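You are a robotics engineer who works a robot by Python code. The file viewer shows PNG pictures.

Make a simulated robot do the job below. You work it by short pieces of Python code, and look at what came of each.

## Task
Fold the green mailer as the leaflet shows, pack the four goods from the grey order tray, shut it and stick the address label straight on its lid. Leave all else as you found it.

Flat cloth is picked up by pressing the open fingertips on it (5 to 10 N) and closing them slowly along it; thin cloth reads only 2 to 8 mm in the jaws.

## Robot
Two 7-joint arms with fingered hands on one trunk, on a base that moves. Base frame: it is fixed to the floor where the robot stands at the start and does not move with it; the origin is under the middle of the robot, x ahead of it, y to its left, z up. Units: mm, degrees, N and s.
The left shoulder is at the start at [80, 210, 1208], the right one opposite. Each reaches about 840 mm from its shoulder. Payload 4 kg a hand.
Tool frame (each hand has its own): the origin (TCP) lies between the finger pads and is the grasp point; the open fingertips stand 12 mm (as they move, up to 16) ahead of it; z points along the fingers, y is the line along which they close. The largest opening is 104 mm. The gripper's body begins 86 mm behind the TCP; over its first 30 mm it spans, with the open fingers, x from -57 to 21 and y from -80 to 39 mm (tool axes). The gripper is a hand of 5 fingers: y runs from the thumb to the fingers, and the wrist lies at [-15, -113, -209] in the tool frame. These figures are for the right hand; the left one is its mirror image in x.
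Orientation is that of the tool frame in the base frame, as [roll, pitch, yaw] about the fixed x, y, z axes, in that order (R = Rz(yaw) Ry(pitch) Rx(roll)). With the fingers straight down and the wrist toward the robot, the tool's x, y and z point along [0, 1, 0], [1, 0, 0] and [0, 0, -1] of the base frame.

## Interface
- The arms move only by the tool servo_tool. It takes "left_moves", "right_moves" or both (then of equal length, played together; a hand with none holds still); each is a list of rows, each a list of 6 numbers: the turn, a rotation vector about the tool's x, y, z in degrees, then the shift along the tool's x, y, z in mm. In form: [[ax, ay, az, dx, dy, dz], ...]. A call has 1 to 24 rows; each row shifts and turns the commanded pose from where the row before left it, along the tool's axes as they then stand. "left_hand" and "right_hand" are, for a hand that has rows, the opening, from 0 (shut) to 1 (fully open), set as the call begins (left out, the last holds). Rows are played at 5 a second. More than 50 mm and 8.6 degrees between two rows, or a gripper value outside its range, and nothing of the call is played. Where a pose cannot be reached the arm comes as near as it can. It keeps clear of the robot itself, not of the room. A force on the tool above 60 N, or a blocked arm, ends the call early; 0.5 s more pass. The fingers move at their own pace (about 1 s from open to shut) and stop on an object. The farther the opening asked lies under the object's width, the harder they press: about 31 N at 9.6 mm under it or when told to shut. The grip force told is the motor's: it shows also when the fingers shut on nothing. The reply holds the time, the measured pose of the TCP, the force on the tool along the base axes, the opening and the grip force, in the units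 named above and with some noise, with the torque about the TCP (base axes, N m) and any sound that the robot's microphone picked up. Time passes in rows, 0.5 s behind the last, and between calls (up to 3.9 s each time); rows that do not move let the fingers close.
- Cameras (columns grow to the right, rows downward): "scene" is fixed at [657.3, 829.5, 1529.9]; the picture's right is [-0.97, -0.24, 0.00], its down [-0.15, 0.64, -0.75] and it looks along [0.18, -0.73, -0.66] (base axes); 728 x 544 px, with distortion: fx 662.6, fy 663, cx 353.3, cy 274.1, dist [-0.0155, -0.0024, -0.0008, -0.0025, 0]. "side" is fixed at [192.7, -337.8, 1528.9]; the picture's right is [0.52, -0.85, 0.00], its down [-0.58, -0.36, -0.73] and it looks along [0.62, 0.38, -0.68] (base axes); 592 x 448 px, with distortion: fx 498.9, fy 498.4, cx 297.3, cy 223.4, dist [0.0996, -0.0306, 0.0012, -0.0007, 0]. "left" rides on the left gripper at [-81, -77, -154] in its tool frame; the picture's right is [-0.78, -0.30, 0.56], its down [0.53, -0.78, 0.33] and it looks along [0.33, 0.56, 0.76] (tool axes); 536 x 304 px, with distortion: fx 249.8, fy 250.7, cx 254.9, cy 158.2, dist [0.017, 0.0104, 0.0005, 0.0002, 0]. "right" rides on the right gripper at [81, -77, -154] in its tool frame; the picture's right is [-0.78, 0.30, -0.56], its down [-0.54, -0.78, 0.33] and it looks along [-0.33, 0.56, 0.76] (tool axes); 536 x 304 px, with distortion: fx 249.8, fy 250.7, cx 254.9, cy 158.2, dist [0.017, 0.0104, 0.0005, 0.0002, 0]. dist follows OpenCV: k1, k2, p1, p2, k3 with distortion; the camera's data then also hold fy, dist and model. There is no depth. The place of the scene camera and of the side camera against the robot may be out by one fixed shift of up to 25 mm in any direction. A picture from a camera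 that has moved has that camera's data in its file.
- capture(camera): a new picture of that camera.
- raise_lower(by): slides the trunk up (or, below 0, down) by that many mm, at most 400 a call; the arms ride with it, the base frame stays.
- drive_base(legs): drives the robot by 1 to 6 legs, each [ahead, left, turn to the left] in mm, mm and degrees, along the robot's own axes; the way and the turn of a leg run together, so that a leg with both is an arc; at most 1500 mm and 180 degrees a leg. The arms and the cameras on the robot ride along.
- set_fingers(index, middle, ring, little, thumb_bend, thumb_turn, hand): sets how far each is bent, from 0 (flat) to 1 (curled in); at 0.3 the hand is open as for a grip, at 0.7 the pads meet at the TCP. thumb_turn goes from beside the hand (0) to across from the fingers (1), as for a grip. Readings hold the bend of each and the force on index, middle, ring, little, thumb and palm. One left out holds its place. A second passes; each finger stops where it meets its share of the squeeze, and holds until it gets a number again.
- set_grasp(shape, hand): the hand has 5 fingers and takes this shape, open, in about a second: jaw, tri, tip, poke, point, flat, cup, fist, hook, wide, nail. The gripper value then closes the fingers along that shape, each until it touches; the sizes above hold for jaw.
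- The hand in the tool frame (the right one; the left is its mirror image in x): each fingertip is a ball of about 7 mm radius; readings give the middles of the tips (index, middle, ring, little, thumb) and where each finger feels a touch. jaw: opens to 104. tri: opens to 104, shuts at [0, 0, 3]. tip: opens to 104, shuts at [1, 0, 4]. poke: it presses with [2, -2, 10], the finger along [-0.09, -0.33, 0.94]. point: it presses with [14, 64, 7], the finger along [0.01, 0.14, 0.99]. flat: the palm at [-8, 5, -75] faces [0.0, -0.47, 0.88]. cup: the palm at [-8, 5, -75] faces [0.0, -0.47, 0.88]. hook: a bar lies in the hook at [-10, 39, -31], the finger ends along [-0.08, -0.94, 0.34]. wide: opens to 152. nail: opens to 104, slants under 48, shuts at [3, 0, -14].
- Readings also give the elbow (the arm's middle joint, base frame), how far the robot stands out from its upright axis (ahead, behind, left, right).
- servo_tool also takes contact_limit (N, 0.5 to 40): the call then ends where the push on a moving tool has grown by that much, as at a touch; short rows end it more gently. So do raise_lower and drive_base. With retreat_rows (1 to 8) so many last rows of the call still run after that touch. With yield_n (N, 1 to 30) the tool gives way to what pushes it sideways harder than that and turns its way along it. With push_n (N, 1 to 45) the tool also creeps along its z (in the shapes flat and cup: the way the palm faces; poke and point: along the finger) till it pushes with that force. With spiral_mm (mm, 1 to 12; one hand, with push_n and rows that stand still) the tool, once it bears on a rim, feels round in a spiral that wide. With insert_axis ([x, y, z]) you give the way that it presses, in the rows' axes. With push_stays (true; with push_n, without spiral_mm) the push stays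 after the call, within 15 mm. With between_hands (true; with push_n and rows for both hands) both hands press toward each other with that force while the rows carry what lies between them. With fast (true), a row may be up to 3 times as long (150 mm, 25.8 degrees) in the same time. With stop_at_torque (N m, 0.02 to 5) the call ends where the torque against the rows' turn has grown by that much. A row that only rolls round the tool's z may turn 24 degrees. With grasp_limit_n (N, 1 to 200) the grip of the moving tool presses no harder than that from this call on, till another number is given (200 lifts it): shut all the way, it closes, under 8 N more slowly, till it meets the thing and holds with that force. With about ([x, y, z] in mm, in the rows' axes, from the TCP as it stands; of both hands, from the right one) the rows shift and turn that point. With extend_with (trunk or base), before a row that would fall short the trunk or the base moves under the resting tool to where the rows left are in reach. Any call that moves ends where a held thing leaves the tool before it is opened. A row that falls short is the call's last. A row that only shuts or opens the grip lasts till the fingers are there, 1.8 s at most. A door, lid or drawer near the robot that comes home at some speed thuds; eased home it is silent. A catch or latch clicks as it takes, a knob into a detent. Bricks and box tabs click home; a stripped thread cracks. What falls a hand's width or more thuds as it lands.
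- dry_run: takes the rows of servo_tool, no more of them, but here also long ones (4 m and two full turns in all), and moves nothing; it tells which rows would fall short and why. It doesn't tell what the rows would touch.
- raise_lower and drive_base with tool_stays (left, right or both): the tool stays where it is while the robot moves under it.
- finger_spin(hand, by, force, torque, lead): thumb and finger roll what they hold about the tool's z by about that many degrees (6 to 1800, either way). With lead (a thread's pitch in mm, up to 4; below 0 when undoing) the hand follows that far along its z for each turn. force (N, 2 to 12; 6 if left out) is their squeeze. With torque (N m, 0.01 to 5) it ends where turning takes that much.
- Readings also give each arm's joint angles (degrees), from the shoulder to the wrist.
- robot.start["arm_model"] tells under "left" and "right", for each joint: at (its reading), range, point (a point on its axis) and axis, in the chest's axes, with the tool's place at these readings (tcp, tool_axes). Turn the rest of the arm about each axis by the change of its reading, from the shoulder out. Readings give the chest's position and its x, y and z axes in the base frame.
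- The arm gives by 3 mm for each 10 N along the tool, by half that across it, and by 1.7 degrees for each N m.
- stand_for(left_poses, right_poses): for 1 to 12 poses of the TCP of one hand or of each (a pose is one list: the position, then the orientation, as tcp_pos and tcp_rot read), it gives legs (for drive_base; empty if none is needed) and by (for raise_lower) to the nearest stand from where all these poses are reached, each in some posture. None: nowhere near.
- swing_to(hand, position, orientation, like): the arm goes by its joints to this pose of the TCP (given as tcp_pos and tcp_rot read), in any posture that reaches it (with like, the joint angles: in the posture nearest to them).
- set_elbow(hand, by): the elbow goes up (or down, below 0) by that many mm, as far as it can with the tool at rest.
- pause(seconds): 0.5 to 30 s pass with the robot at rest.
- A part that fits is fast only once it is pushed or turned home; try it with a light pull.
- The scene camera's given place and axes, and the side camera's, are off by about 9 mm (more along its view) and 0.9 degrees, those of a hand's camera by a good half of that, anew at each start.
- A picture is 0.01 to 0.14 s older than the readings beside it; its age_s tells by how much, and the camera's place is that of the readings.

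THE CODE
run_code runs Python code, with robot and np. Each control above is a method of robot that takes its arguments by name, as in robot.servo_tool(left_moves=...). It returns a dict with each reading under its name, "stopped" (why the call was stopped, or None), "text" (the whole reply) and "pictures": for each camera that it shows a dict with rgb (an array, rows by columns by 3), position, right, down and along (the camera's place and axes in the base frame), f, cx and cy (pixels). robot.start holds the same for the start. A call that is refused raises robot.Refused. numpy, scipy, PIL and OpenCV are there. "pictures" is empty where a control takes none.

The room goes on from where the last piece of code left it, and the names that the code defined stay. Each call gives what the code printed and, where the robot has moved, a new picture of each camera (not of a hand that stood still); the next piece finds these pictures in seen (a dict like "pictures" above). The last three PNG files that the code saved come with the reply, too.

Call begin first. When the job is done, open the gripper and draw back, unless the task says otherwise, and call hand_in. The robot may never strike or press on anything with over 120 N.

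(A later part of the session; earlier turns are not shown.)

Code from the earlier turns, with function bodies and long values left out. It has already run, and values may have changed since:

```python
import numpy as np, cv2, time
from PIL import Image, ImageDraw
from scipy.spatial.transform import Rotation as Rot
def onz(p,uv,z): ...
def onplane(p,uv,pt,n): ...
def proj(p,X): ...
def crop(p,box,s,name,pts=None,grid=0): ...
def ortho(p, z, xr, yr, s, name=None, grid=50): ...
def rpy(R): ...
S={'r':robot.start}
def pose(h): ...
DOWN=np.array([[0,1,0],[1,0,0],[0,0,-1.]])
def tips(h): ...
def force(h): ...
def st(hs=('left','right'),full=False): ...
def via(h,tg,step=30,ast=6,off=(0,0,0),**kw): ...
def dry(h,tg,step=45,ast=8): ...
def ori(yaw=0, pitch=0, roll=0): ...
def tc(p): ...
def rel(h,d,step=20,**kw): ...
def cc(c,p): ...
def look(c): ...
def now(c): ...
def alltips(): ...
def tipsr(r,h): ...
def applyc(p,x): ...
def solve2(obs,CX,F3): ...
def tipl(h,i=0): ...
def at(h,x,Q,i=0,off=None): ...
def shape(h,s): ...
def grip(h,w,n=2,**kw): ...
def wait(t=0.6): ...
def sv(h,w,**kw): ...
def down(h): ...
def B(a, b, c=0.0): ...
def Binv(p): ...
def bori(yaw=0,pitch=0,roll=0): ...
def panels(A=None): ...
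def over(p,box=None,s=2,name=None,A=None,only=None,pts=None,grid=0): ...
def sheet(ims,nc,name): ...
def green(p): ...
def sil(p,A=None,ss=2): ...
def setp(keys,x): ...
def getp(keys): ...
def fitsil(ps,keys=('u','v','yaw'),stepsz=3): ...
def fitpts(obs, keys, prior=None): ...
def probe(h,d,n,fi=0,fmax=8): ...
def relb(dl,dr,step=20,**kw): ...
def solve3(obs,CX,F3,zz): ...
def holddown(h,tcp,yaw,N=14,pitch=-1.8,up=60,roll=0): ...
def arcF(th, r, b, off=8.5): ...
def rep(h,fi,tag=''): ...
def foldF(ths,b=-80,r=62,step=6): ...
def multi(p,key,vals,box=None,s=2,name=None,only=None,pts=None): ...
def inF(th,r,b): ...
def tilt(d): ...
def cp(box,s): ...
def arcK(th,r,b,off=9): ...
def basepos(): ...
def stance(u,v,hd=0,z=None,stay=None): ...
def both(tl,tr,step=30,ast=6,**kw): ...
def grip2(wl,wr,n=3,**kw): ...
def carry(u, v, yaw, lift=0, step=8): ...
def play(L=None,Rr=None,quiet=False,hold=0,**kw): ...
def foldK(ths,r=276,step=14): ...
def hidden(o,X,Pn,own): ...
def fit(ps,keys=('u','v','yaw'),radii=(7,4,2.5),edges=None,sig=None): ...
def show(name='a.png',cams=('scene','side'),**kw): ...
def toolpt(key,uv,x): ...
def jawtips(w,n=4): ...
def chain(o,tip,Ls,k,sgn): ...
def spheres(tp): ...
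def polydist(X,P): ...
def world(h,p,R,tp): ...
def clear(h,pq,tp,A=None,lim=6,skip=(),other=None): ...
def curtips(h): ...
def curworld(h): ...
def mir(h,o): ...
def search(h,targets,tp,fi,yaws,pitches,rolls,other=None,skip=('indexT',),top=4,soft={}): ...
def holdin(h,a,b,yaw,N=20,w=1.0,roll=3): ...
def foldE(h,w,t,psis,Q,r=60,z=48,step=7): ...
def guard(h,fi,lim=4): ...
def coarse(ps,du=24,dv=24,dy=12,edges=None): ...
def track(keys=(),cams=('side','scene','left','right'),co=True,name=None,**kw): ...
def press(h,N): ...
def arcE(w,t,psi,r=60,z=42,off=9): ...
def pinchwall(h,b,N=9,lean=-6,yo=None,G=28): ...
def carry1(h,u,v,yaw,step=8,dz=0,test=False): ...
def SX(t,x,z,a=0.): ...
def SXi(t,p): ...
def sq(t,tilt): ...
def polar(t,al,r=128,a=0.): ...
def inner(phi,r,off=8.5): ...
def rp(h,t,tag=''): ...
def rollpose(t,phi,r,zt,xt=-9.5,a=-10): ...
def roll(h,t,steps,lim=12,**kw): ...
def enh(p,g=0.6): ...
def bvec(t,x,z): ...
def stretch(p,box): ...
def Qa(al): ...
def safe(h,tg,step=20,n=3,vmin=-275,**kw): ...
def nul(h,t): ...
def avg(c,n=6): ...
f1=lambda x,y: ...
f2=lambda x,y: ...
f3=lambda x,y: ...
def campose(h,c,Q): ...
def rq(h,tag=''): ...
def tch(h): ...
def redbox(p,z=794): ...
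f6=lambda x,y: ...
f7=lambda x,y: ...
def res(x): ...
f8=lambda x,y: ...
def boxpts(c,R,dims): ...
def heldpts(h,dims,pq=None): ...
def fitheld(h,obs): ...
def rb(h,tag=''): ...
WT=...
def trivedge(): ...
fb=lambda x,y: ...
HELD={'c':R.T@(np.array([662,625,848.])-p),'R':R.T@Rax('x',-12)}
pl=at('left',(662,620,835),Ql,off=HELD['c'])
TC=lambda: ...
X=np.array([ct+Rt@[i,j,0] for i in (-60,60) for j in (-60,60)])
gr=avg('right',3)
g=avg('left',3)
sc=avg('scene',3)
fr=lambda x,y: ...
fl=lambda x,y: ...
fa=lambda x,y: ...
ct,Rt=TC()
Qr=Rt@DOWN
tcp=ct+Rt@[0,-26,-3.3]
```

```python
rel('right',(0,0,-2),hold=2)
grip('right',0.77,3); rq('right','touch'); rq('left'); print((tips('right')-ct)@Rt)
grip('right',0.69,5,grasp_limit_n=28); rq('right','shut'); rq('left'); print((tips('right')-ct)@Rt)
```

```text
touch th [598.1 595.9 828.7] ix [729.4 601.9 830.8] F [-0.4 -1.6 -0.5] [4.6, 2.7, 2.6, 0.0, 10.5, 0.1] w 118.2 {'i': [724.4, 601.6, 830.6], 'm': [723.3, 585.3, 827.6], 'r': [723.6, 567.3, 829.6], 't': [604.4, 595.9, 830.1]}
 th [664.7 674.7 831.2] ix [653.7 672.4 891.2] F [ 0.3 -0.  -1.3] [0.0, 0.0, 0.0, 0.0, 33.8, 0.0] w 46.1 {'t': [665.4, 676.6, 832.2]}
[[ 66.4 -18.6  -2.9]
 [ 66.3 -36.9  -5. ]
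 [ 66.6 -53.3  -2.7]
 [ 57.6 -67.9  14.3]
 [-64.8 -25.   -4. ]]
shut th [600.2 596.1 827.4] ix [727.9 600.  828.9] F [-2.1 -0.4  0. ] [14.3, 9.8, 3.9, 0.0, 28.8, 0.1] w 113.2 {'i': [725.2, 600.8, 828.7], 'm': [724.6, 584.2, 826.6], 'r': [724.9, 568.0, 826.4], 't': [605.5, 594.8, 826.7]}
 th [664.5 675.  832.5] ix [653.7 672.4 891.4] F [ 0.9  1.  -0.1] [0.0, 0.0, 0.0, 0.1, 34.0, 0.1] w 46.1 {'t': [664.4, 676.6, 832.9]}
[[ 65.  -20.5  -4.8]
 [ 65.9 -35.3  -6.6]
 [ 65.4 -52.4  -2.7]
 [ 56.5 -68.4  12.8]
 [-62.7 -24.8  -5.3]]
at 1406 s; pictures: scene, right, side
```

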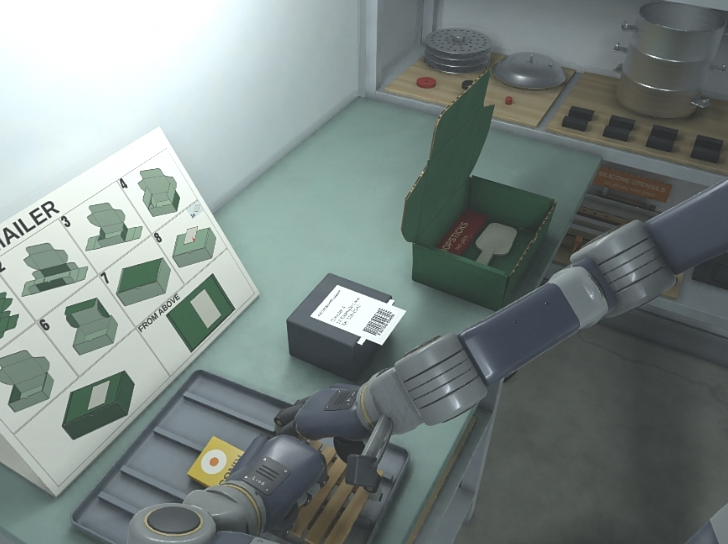

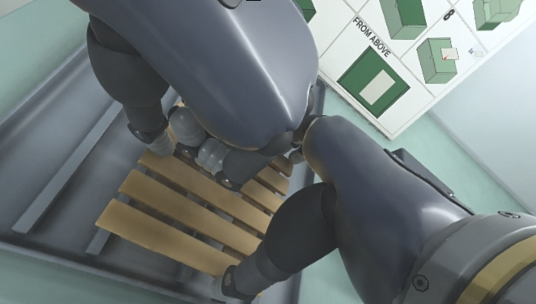

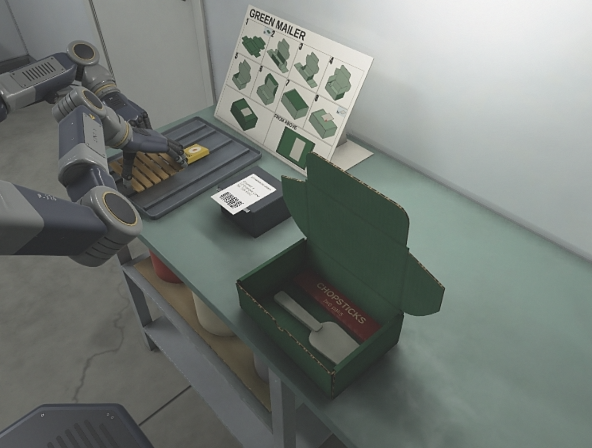

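```python
o=tipl('left',4); th0=tips('left')[4].copy(); R0=pose('left')[1]
def lstate(tag): print(tag,'th',tips('left')[4],'F',force('left'),'tf',S['r']['left_finger forces'][4],'| R',force('right'),S['r']['right_finger forces'],S['r']['right_gripper_width'],tips('right')[4])
for i in range(12):
    rel('left',(0,2,0),hold=1,quiet=True); lstate(i)
    if S['r']['left_finger forces'][4]<2 or abs(force('left')[1])>20: break
```

```text
0 th [663.2 676.6 832.9] F [ 2.  -0.4 -0.2] tf 34.0 | R [-2.5  0.3  0.3] [14.3, 9.8, 4.1, 0.0, 29.1, 0.0] 113.2 [600.1 596.5 827.5]
1 th [663.4 675.8 834.7] F [ 1.9 -1.3  0.2] tf 34.1 | R [-2.   1.1  0.2] [14.3, 9.7, 4.0, 0.0, 28.8, 0.0] 113.2 [600.  596.6 827.5]
2 th [661.8 676.3 834.2] F [ 1.9 -3.1 -0.8] tf 34.2 | R [-2.2  2.4  0. ] [15.0, 9.4, 4.2, 0.1, 29.1, 0.0] 112.7 [599.5 596.7 828.2]
3 th [661.8 676.8 835.1] F [ 1.  -2.7 -0.3] tf 34.1 | R [-1.1  3.1  0.2] [14.8, 9.2, 4.0, 0.1, 28.7, 0.0] 112.7 [599.4 597.  828.1]
4 th [660.7 677.4 833.7] F [ 1.1 -4.3 -0.4] tf 34.2 | R [-1.8  5.1 -0.5] [14.8, 9.1, 3.9, 0.0, 28.3, 0.0] 112.7 [599.2 597.1 828.9]
5 th [661.7 677.5 834. ] F [ 1.6 -5.9  0. ] tf 34.5 | R [-1.7  5.1 -0.1] [14.7, 9.1, 3.6, 0.1, 28.0, 0.1] 112.7 [599.3 597.  829.9]
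6 th [661.  688.4 832.1] F [ 0.2  0.5 -0.8] tf 49.3 | R [1.  0.8 0. ] [0.0, 0.0, 0.1, 0.1, 0.0, 0.1] 103.5 [603.9 594.8 826.5]
7 th [661.6 690.7 833.3] F [-0.7  0.5 -0.8] tf 49.2 | R [0.5 0.1 0.4] [0.1, 0.0, 0.1, 0.0, 0.0, 0.0] 103.4 [602.8 594.7 826.8]
8 th [660.3 692.3 832.6] F [-0.2 -0.1 -0.8] tf 49.3 | R [-1.3 -0.3 -0.5] [0.0, 0.0, 0.0, 0.0, 0.0, 0.1] 103.4 [602.7 594.7 826.8]
9 th [658.8 694.4 833. ] F [-0.3  0.3  0.1] tf 48.9 | R [-0.1  0.4 -0.9] [0.0, 0.1, 0.1, 0.1, 0.0, 0.1] 103.4 [602.7 594.7 826.8]
10 th [659.5 696.5 833.5] F [ 0.5 -0.7 -1.3] tf 48.9 | R [-0.1 -0.4  0.3] [0.0, 0.0, 0.0, 0.1, 0.0, 0.1] 103.4 [602.7 594.7 826.8]
11 th [660.7 698.  832.7] F [-0.7 -0.1 -0.5] tf 48.7 | R [-0.2  0.   0. ] [0.1, 0.1, 0.0, 0.0, 0.1, 0.0] 103.4 [602.7 594.7 826.8]
at 1415 s; pictures: scene, right, left, side
```

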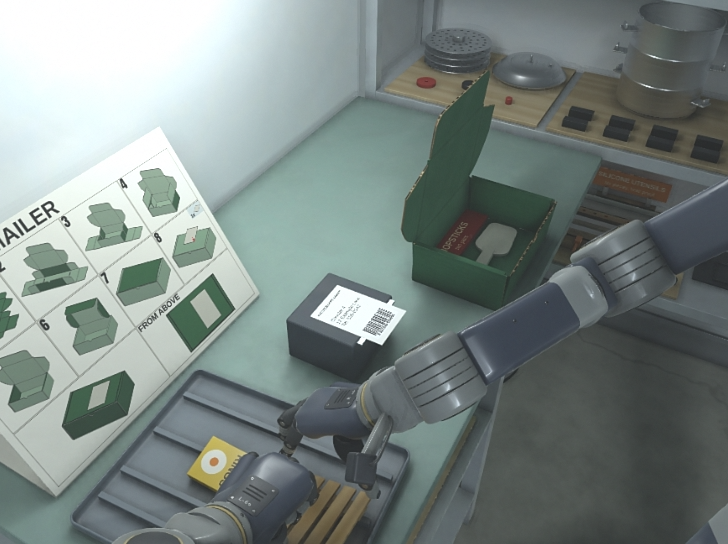

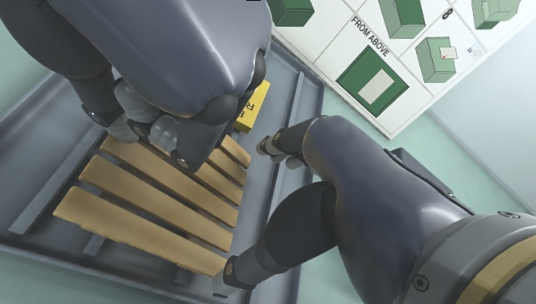

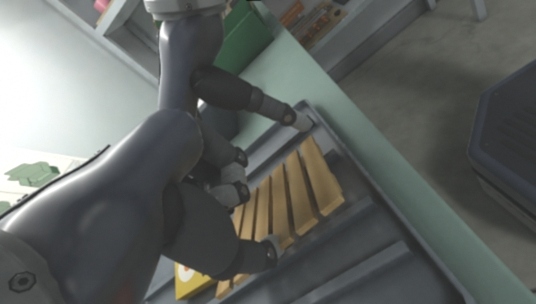

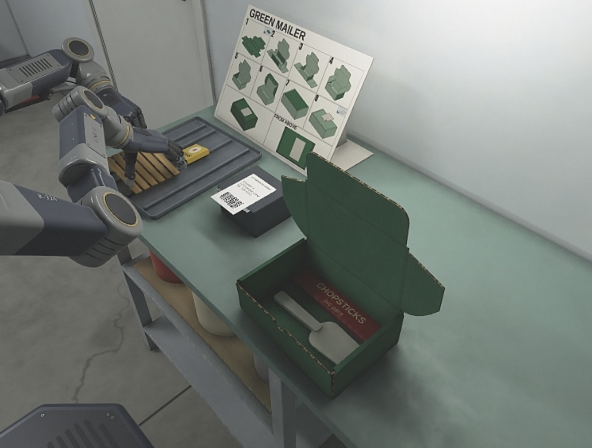

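```python
import inspect
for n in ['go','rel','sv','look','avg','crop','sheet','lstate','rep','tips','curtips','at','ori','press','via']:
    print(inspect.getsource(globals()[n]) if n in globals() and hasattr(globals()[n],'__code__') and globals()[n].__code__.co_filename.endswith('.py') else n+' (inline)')
P={c:avg(c,4) for c in ['scene','side','left','right']}
from PIL import Image
for c in ['scene','left','right']:
    im=Image.fromarray(np.clip(P[c]['rgb'],0,255).astype(np.uint8))
    s=2 if c=='scene' else 3
    im.resize((im.width*s,im.height*s),Image.LANCZOS).save(c+'.png')
```

```text
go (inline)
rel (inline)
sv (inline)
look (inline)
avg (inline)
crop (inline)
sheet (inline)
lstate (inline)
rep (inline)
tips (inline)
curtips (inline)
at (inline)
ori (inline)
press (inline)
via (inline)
at 1415 s; pictures: scene.png, left.png, right.png
```

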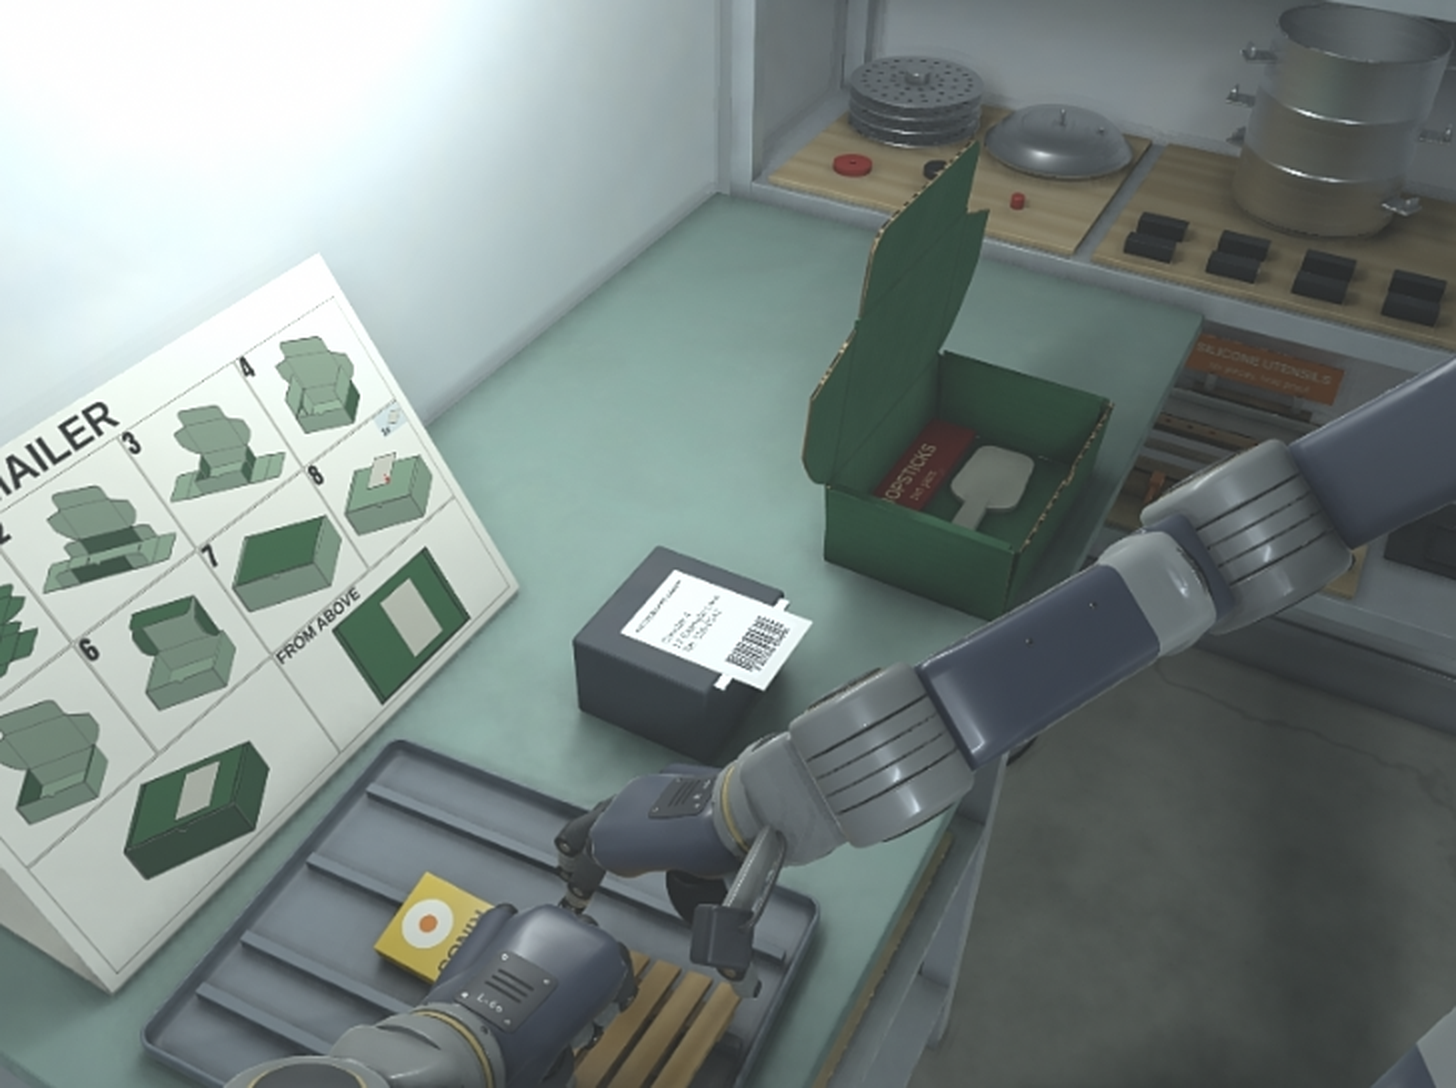

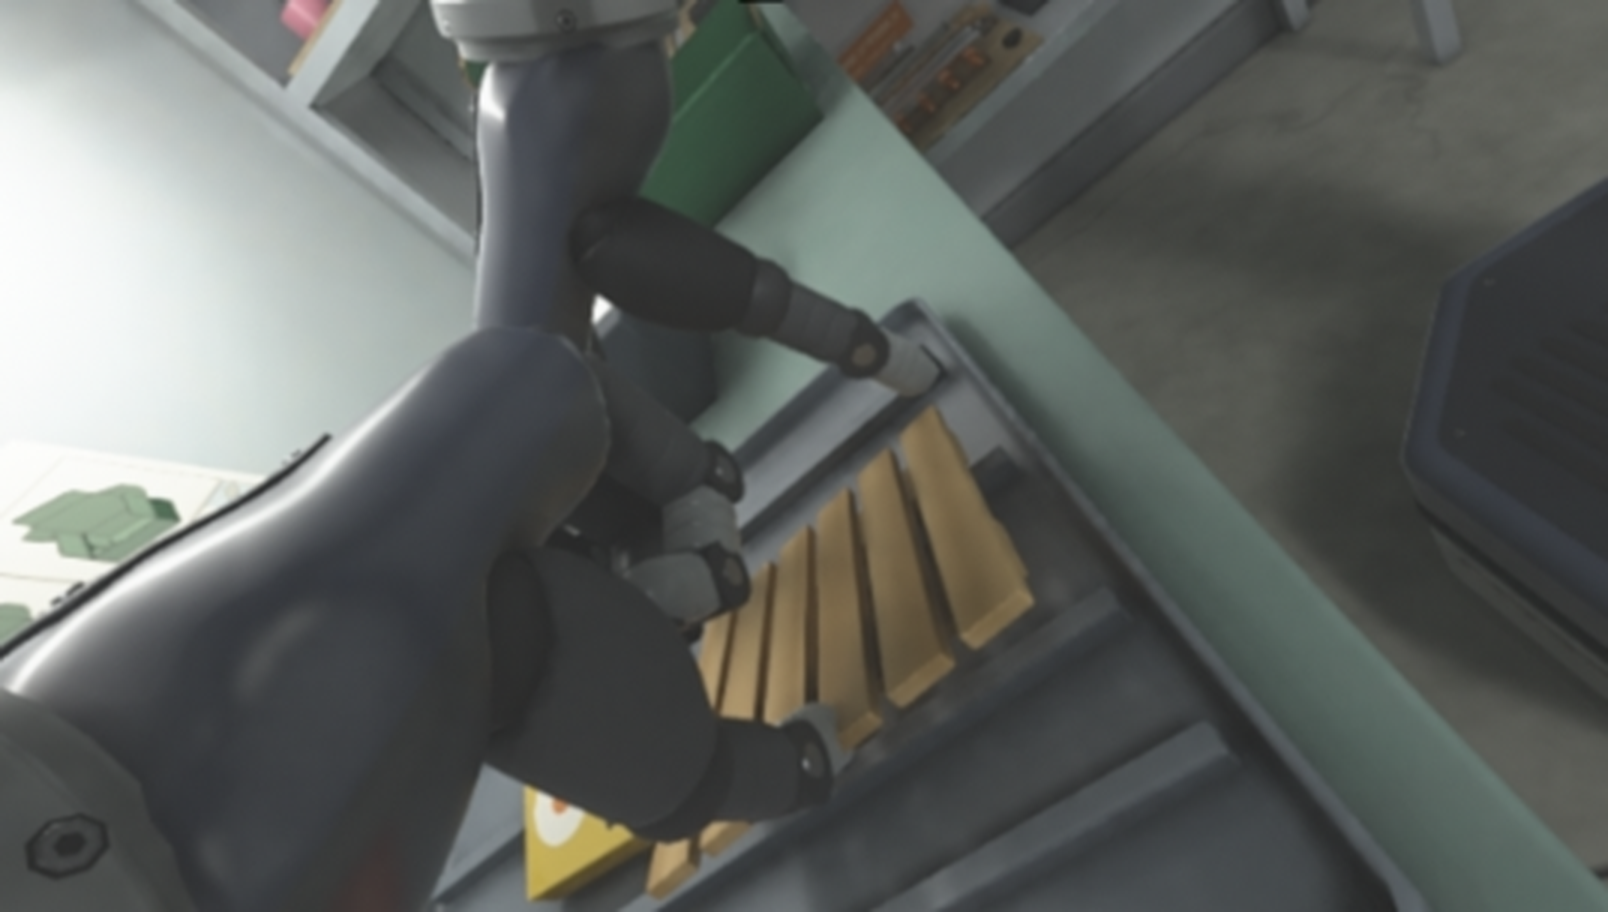

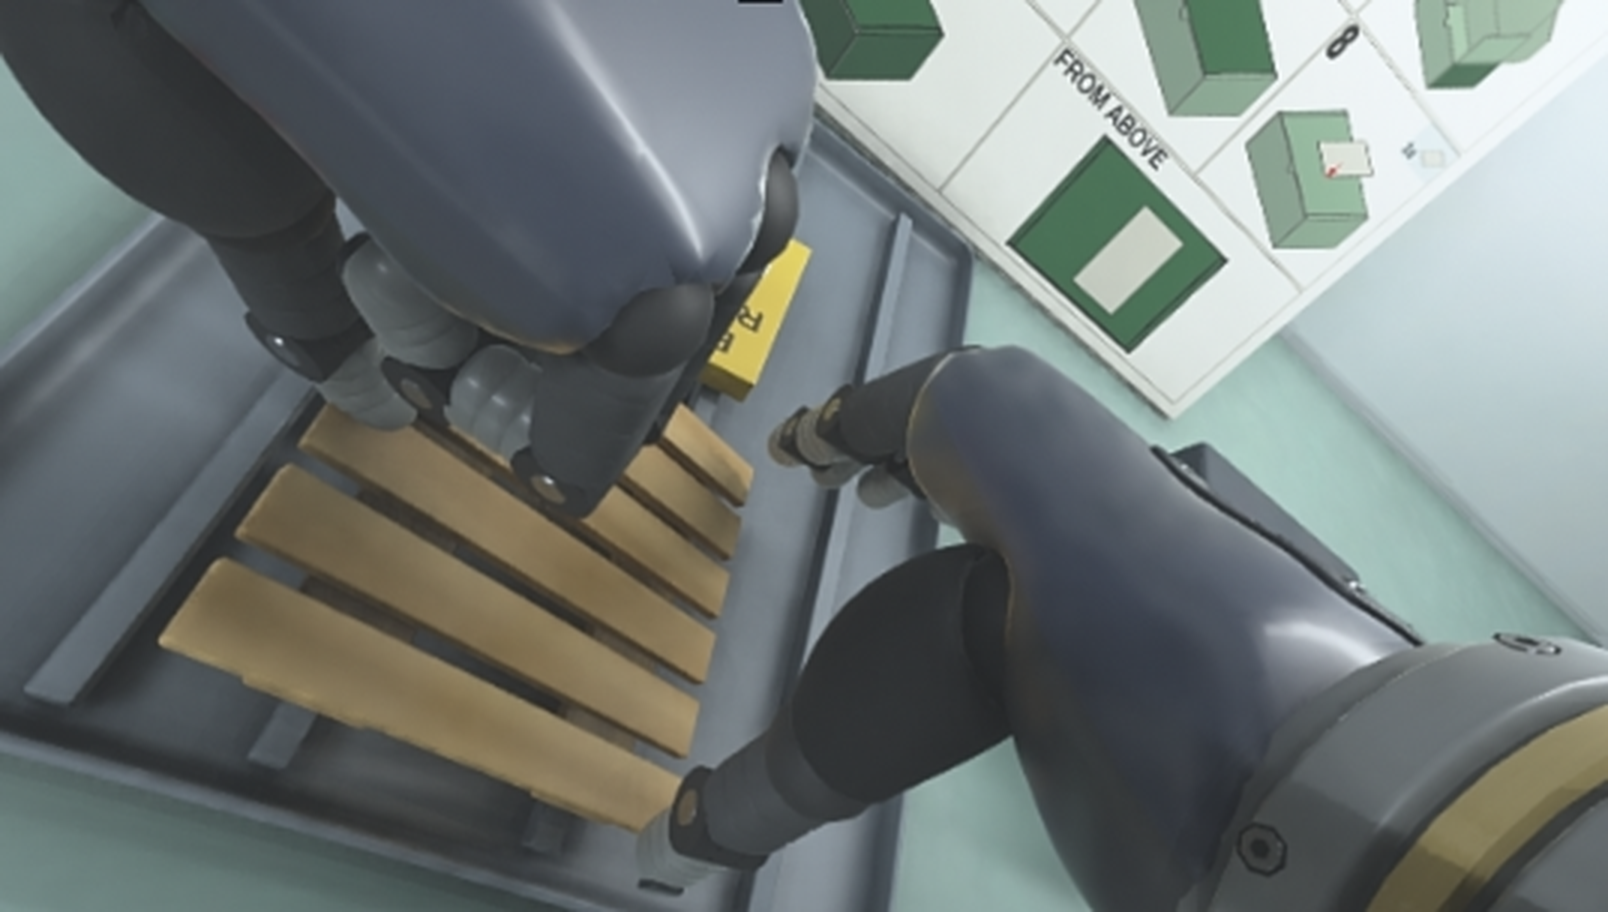

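```python
from scipy.optimize import least_squares
print(pose('left')[0],tips('left'),'\n',pose('right')[0],tips('right'))
# trivet frame: x across slats (toward wall), y along slats (left +), z up; origin top centre
SW=16.1; SP=20.78
def slat(i): x=-60+i*SP; return x,x+SW
def TV(x,X): return x[:3]+np.array(X,float)@Rot.from_rotvec(np.radians(x[3:6])).as_matrix().T
obs=[('left',(935,408),(-60,-60,0)),('left',(1027,588),(-60,60,0)),('left',(963,632),(slat(0)[1],60,0)),('left',(948,655),(slat(1)[0],60,0)),('left',(888,693),(slat(1)[1],60,0)),('left',(892,450),(slat(1)[0],-60,0)),('left',(848,490),(slat(2)[0],-60,0)),('left',(808,528),(slat(3)[0],-60,0)),
     ('right',(160,638),(-60,60,0)),('right',(218,560),(slat(0)[1],60,0)),('right',(236,528),(slat(1)[0],60,0)),('right',(288,464),(slat(1)[1],60,0)),('right',(300,440),(slat(2)[0],60,0)),('right',(755,472),(60,-60,0)),('right',(688,755),(slat(1)[0],-60,0)),('right',(703,683),(slat(2)[0],-60,0)),('right',(717,617),(slat(3)[0],-60,0))]
def res(x): return np.concatenate([proj(P[c],TV(x,X))[0]-(np.array(uv)/3-.5+1/6) for c,uv,X in obs])
s=least_squares(res,np.array([660,645,812,20,0,0.])); TX=s.x; print(TX,np.round(s.fun,1))
Rt=Rot.from_rotvec(np.radians(TX[3:])).as_matrix()
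print('thumb in trivet',(tips('left')[4]-TX[:3])@Rt)
print(TV(TX,[(-60,-60,0),(60,-60,0),(60,60,0),(-60,60,0)]))
def tvdraw(p,x,s=3,name=None,box=None):
    if box is None: box=(0,0,p['rgb'].shape[1],p['rgb'].shape[0])
    im=crop(p,box,s,None); d=ImageDraw.Draw(im)
    for i in range(6):
        a,b=slat(i); Pq=TV(x,[(a,-60,0),(b,-60,0),(b,60,0),(a,60,0),(a,-60,0)])
        d.line([tuple(q) for q in (proj(p,Pq)+.5-box[:2])*s],fill=(255,60,200))
    if name: im.save(name)
    return im
tvdraw(P['right'],TX,name='a.png'); tvdraw(P['left'],TX,name='b.png')
print(robot.start['arm_model']['left'])
```

```text
[657.5 669.9 845.2] [[650.7 695.8 891.7]
 [665.5 696.1 891.4]
 [679.4 699.1 898.3]
 [689.9 700.2 902. ]
 [660.7 698.  832.7]] 
 [663.3 594.1 829.2] [[719.9 599.2 825.8]
 [721.6 581.8 825.2]
 [723.3 566.1 828.4]
 [718.9 550.  847.3]
 [602.7 594.7 826.8]]
[664.4 646.3 818.1  18.5   4.6   4.4] [ 0.2 -0.7  0.7 -0.7  1.2  1.1  0.5 -1.9  1.4  0.6 -0.2 -0.9  0.6 -1.2  0.6 -1.4  0.1  0.6  1.3 -2.3  0.7  0.7  0.1 -1.8  0.5 -0.2 -0.8 -2.3 -1.4  0.2 -0.6
 -0.4 -0.  -0.4]
thumb in trivet [-0.1 53.8 -2.7]
[[608.5 584.3 802.9]
 [727.8 594.8 794.9]
 [720.4 708.3 833.3]
 [601.1 697.8 841.3]]
{'at': [13.18, 41.13, 0.04, 109.15, 8.63, -113.71, -7.12], 'range': [[-107.0, 107.0], [-66.0, 124.0], [-147.0, 147.0], [2.0, 147.0], [-164.0, 164.0], [-115.0, 115.0], [-172.0, 172.0]], 'point': [[77.0, 209.7, 70.3], [77.2, 209.7, 0.3], [135.0, 223.2, -67.3], [255.2, 251.3, -238.4], [284.4, 258.2, -145.0], [382.4, 281.3, 32.4], [424.7, 281.3, -23.4]], 'axis': [[-0.0023, -0.0003, 1.0], [0.2279, -0.9737, 0.0003], [-0.6422, -0.1501, 0.7517], [0.2284, -0.9736, 0.0007], [-0.4805, -0.1134, -0.8696], [0.0988, -0.9923, 0.0747], [-0.6047, -0.0002, 0.7965]], 'slides': [False, False, False, False, False, False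, False], 'tcp': [496.6, 266.4, -176.4], 'tool_axes': [[-0.0001, 1.0, 0.0002], [1.0, 0.0001, 0.0036], [0.0036, 0.0002, -1.0]]}
at 1415 s; pictures: a.png, b.png
```

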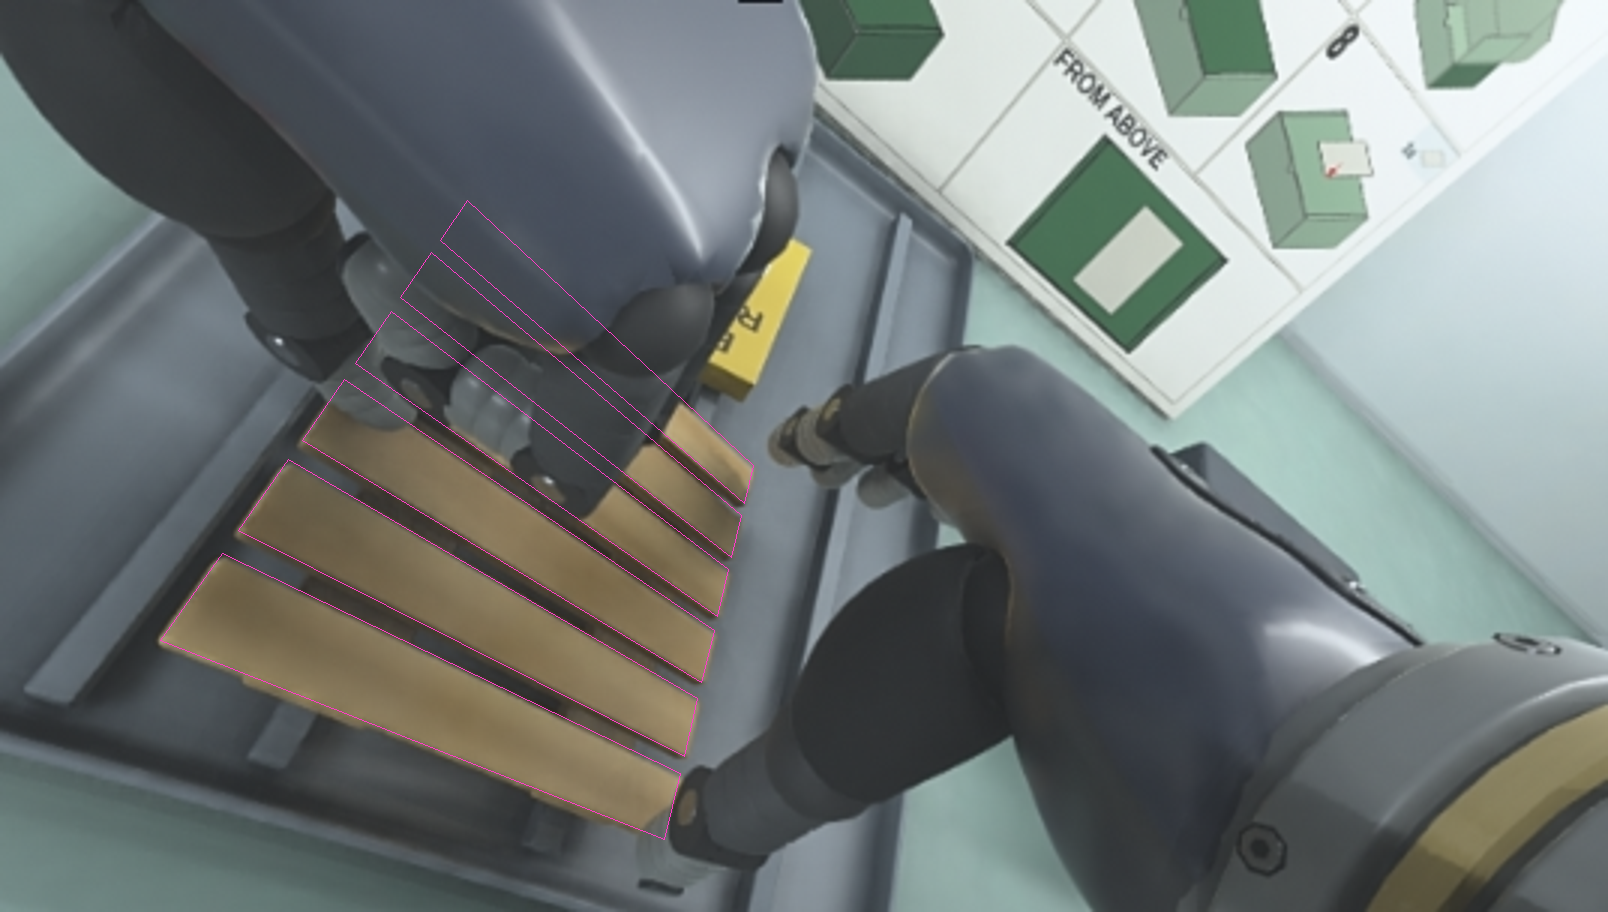

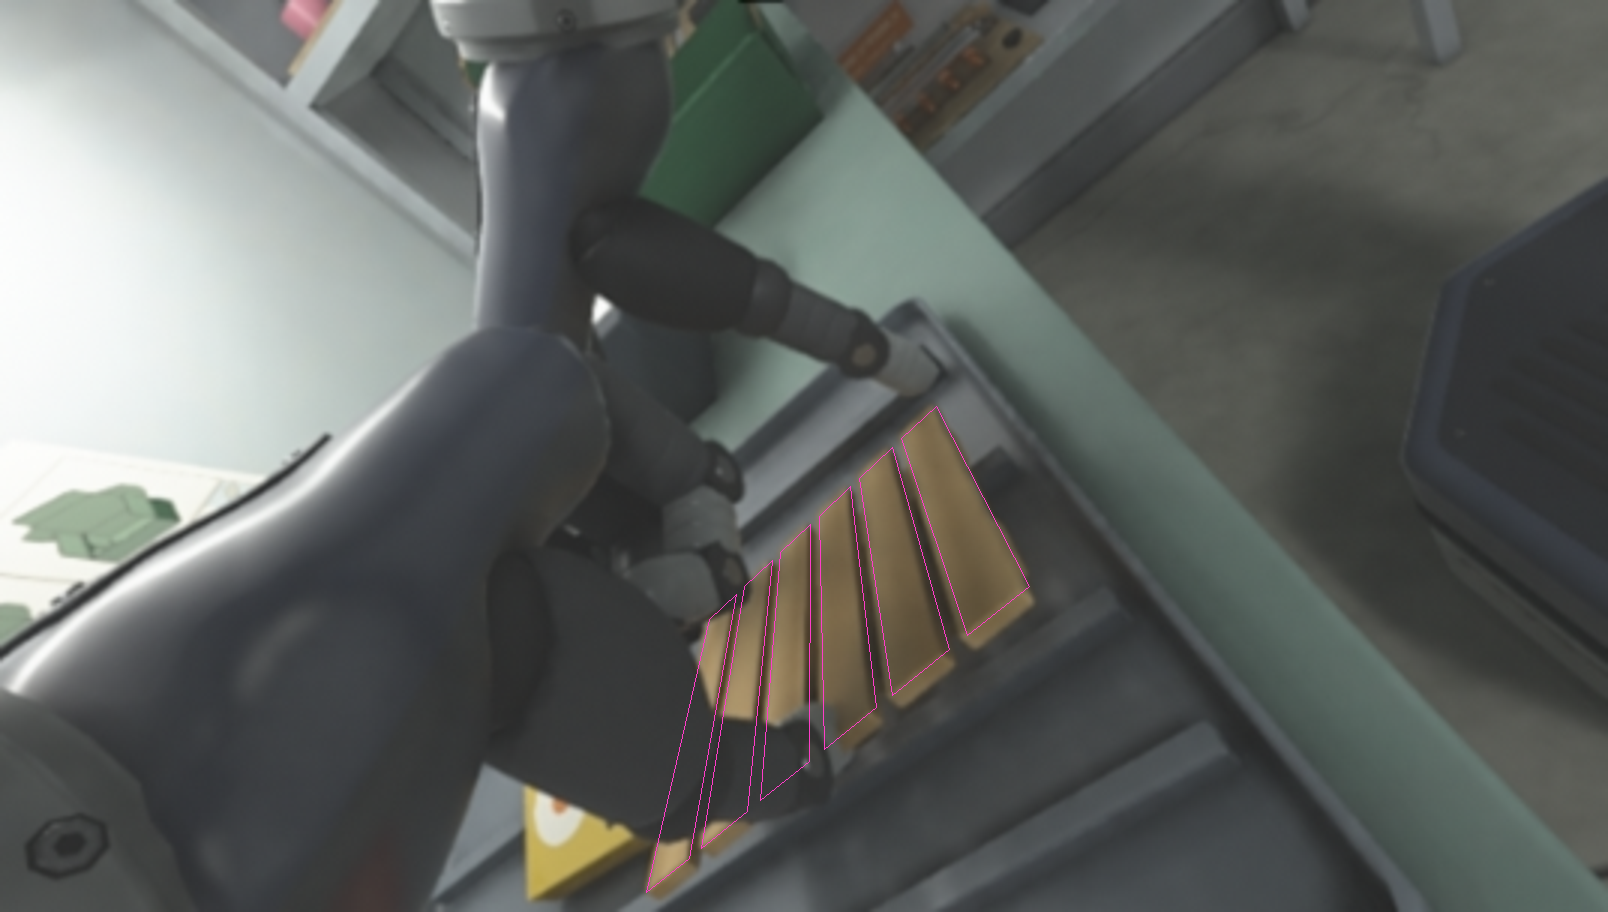

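```python
f=lambda uv:np.array(uv)/3-1/3
for nm,uv in [('rib a near',(45,693)),('rib a mid',(270,425)),('rib b near',(268,760)),('rib b',(295,715)),('rib c near',(548,847)),('rib d far',(903,218)),('rib d mid',(830,560))]:
    print(nm,onz(P['right'],f(uv),789.5))
for nm,uv in [('L rib0',(1215,732)),('L rib0b',(900,895)),('L rib1',(1108,598)),('L rib1b',(800,800)),('L rib2',(990,458)),('L rib3',(930,362)),('L rib3b',(760,515))]:
    print(nm,onz(P['left'],f(uv),789.5))
n=Rt[:,0]
for uv in [(243,684),(365,727),(532,797),(615,828)]:
    X=onplane(P['right'],f(uv),TV(TX,(-60,0,0)),n); print((X-TX[:3])@Rt)
crop(P['right'],(40,170,260,304),8,'a.png',grid=10)
ortho(P['scene'],789.5,(560,940),(470,820),3,'b.png')
```

```text
rib a near [591.4 715.5 789.5]
rib a mid [660.6 717.7 789.5]
rib b near [593.9 674.4 789.5]
rib b [603.8 675.  789.5]
rib c near [598.3 607.7 789.5]
rib d far [909.5 564.4 789.5]
rib d mid [715.1 551.5 789.5]
L rib0 [592.7 713.3 789.5]
L rib0b [676.2 715.2 789.5]
L rib1 [596.2 673.3 789.5]
L rib1b [701.8 679.2 789.5]
L rib2 [603.9 606.6 789.5]
L rib3 [605.1 542.3 789.5]
L rib3b [698.6 553.6 789.5]
[-60.   43.4  -9.3]
[-60.   20.8  -6.3]
[-60.  -25.1 -10.9]
[-60.  -51.1  -9.2]
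at 1415 s; pictures: a.png, b.png
```

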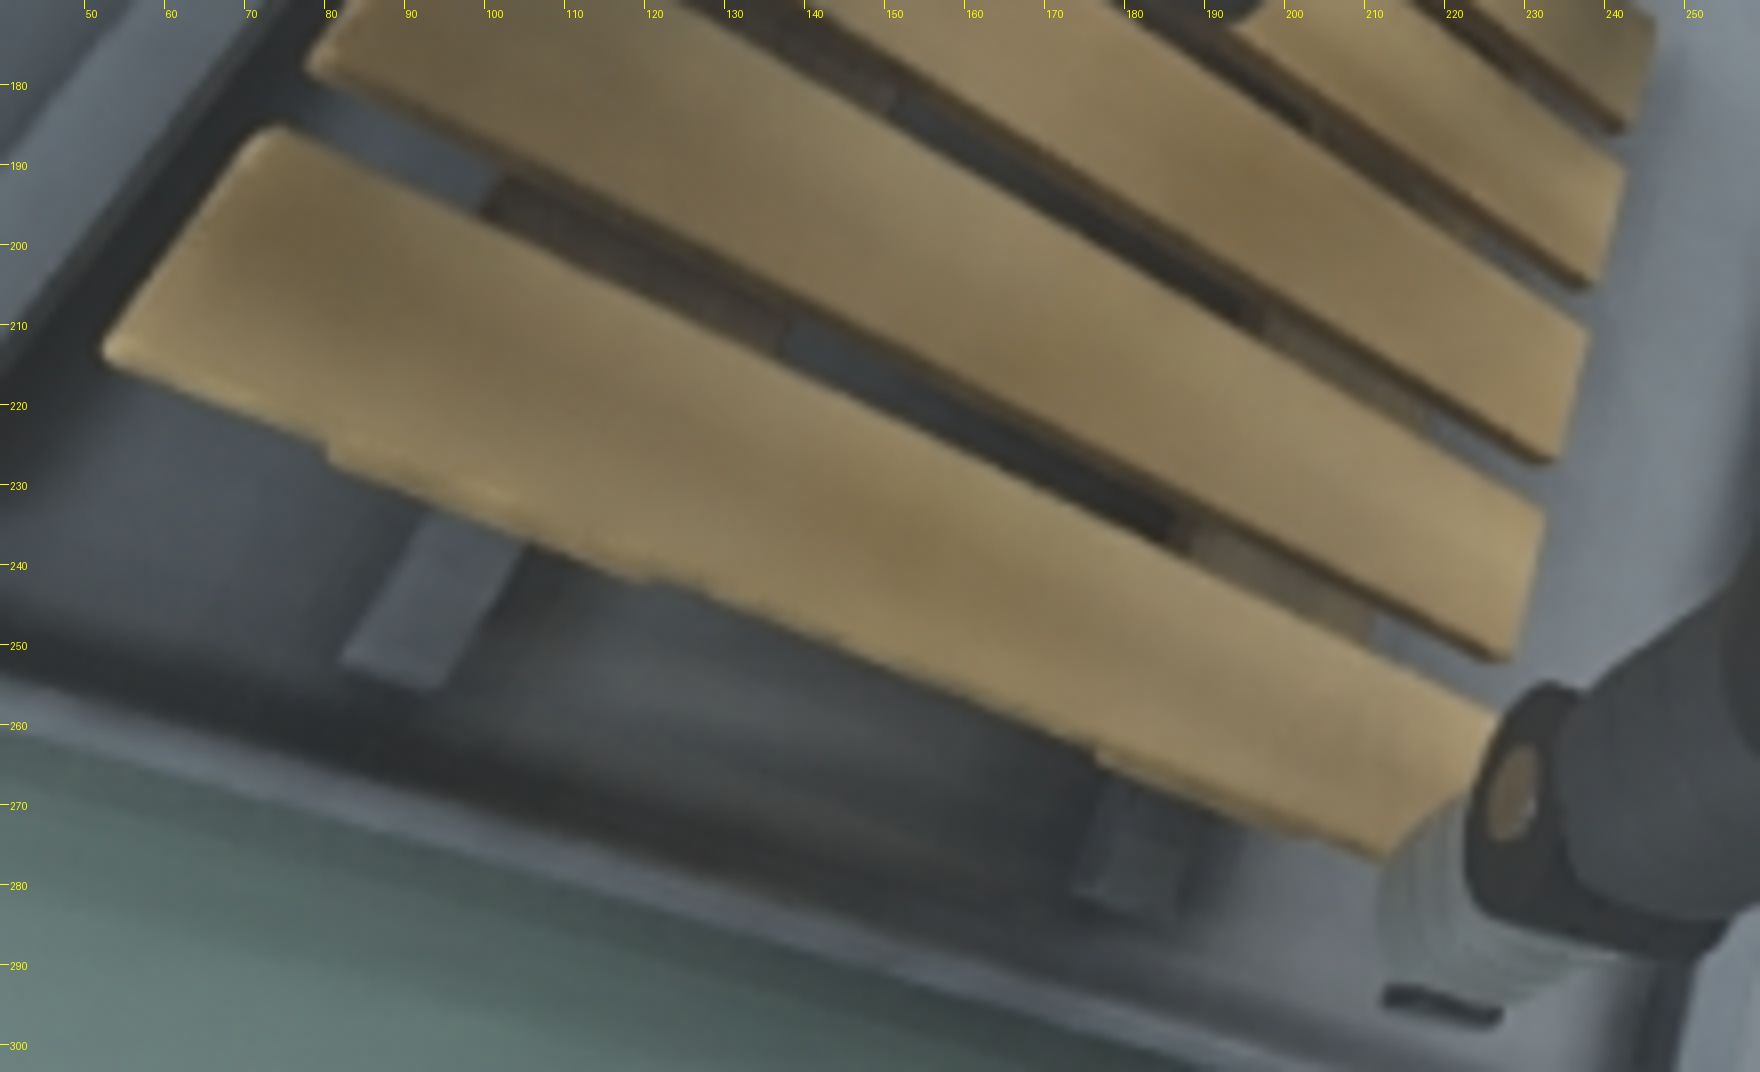

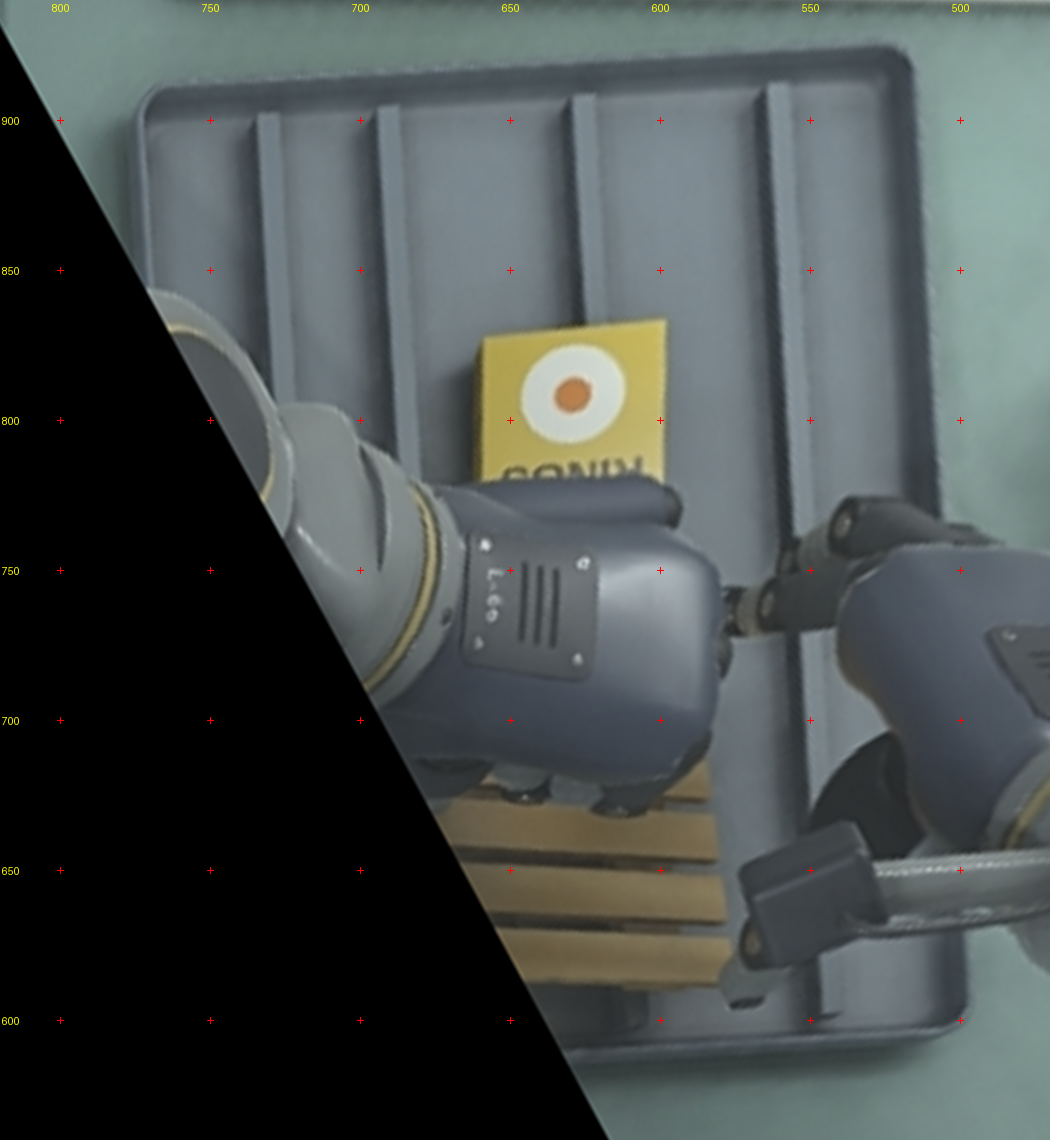

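```python
rel('right',(0,-12,18),step=8)
shape('right','tri')
st()
pl,Rl=pose('left')
def eul(R):
    return Rot.from_matrix(R@DOWN.T).as_euler('ZYX',degrees=True)
print(eul(Rl),tips('left')[4])
th=tipl('left',4)
for pit in (-19,-30,-40):
  for y in (-100,-93,-75,-55):
    print(pit,y,dry('left',[at('left',(660.7,698,797),ori(y,pit,0),4)]))
```

```text
L p [657.6 669.7 845.3] rot [  3.8 -18.9 -92.7] F [ 0.6  0.2 -0.1] w 45.4 ff [0.0, 0.0, 0.0, 0.0, 48.8, 0.0]
R p [663.4 581.6 846.2] rot [ 1.6 -0.3 -0.5] F [-0.1  0.1  1.1] w 102.9 ff [0.1, 0.0, 0.0, 0.0, 0.0, 0.0]
[-92.7 -18.9   3.8] [660.8 697.8 832.8]
-19 -100 every row is in reach
left fingertips at the last pose, as now bent (base frame): [[811.0, 504.0, 857.0], [825.0, 499.0, 856.0], [840.0, 496.0, 861.0], [850.0, 493.0, 865.0], [818.0, 503.0, 798.0]]
-19 -93 every row is in reach
left fingertips at the last pose, as now bent (base frame): [[811.0, 504.0, 857.0], [826.0, 500.0, 856.0], [841.0, 499.0, 861.0], [851.0, 497.0, 865.0], [819.0, 503.0, 798.0]]
-19 -75 every row is in reach
left fingertips at the last pose, as now bent (base frame): [[812.0, 501.0, 857.0], [827.0, 502.0, 856.0], [842.0, 506.0, 861.0], [852.0, 507.0, 865.0], [819.0, 503.0, 798.0]]
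-19 -55 every row is in reach
left fingertips at the last pose, as now bent (base frame): [[813.0, 499.0, 857.0], [827.0, 505.0, 856.0], [840.0, 514.0, 861.0], [849.0, 518.0, 865.0], [819.0, 503.0, 798.0]]
-30 -100 every row is in reach
left fingertips at the last pose, as now bent (base frame): [[816.0, 515.0, 857.0], [830.0, 509.0, 856.0], [846.0, 507.0, 860.0], [855.0, 504.0, 863.0], [819.0, 503.0, 798.0]]
-30 -93 every row is in reach
left fingertips at the last pose, as now bent (base frame): [[815.0, 514.0, 857.0], [829.0, 510.0, 855.0], [845.0, 510.0, 860.0], [855.0, 509.0, 863.0], [819.0, 503.0, 798.0]]
-30 -75 every row is in reach
left fingertips at the last pose, as now bent (base frame): [[812.0, 513.0, 857.0], [827.0, 513.0, 855.0], [842.0, 518.0, 860.0], [852.0, 520.0, 863.0], [819.0, 503.0, 798.0]]
-30 -55 every row is in reach
left fingertips at the last pose, as now bent (base frame): [[809.0, 510.0, 857.0], [823.0, 515.0, 855.0], [835.0, 525.0, 860.0], [844.0, 530.0, 863.0], [819.0, 503.0, 798.0]]
-40 -100 left hand would fall short: row 1 (row 1: joint 4 at its end (1 is at the shoulder); short by 9.0 mm and 7.0 degrees; the last pose is in reach with the trunk moved by -100.0 mm; with extend_with the robot looks for a place from which the rows are in reach)
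left fingertips at the last pose, as now bent (base frame): [[820.0, 524.0, 854.0], [834.0, 518.0, 853.0], [850.0, 516.0, 856.0], [860.0, 514.0, 859.0], [818.0, 503.0, 798.0]]
-40 -93 left hand would fall short: row 1 (row 1: joint 4 at its end (1 is at the shoulder); short by 5.0 mm and 3.0 degrees; the last pose is in reach with the trunk moved by -150.0 mm; with extend_with the robot looks for a place from which the rows are in reach)
left fingertips at the last pose, as now bent (base frame): [[818.0, 524.0, 854.0], [832.0, 520.0, 853.0], [848.0, 520.0, 856.0], [859.0, 519.0, 859.0], [819.0, 503.0, 798.0]]
-40 -75 every row is in reach
left fingertips at the last pose, as now bent (base frame): [[812.0, 523.0, 854.0], [827.0, 523.0, 853.0], [842.0, 529.0, 856.0], [852.0, 531.0, 859.0], [819.0, 503.0, 798.0]]
-40 -55 every row is in reach
left fingertips at the last pose, as now bent (base frame): [[806.0, 519.0, 854.0], [820.0, 525.0, 853.0], [832.0, 535.0, 856.0], [840.0, 541.0, 859.0], [819.0, 503.0, 798.0]]
at 1417 s; pictures: scene, right, side
```

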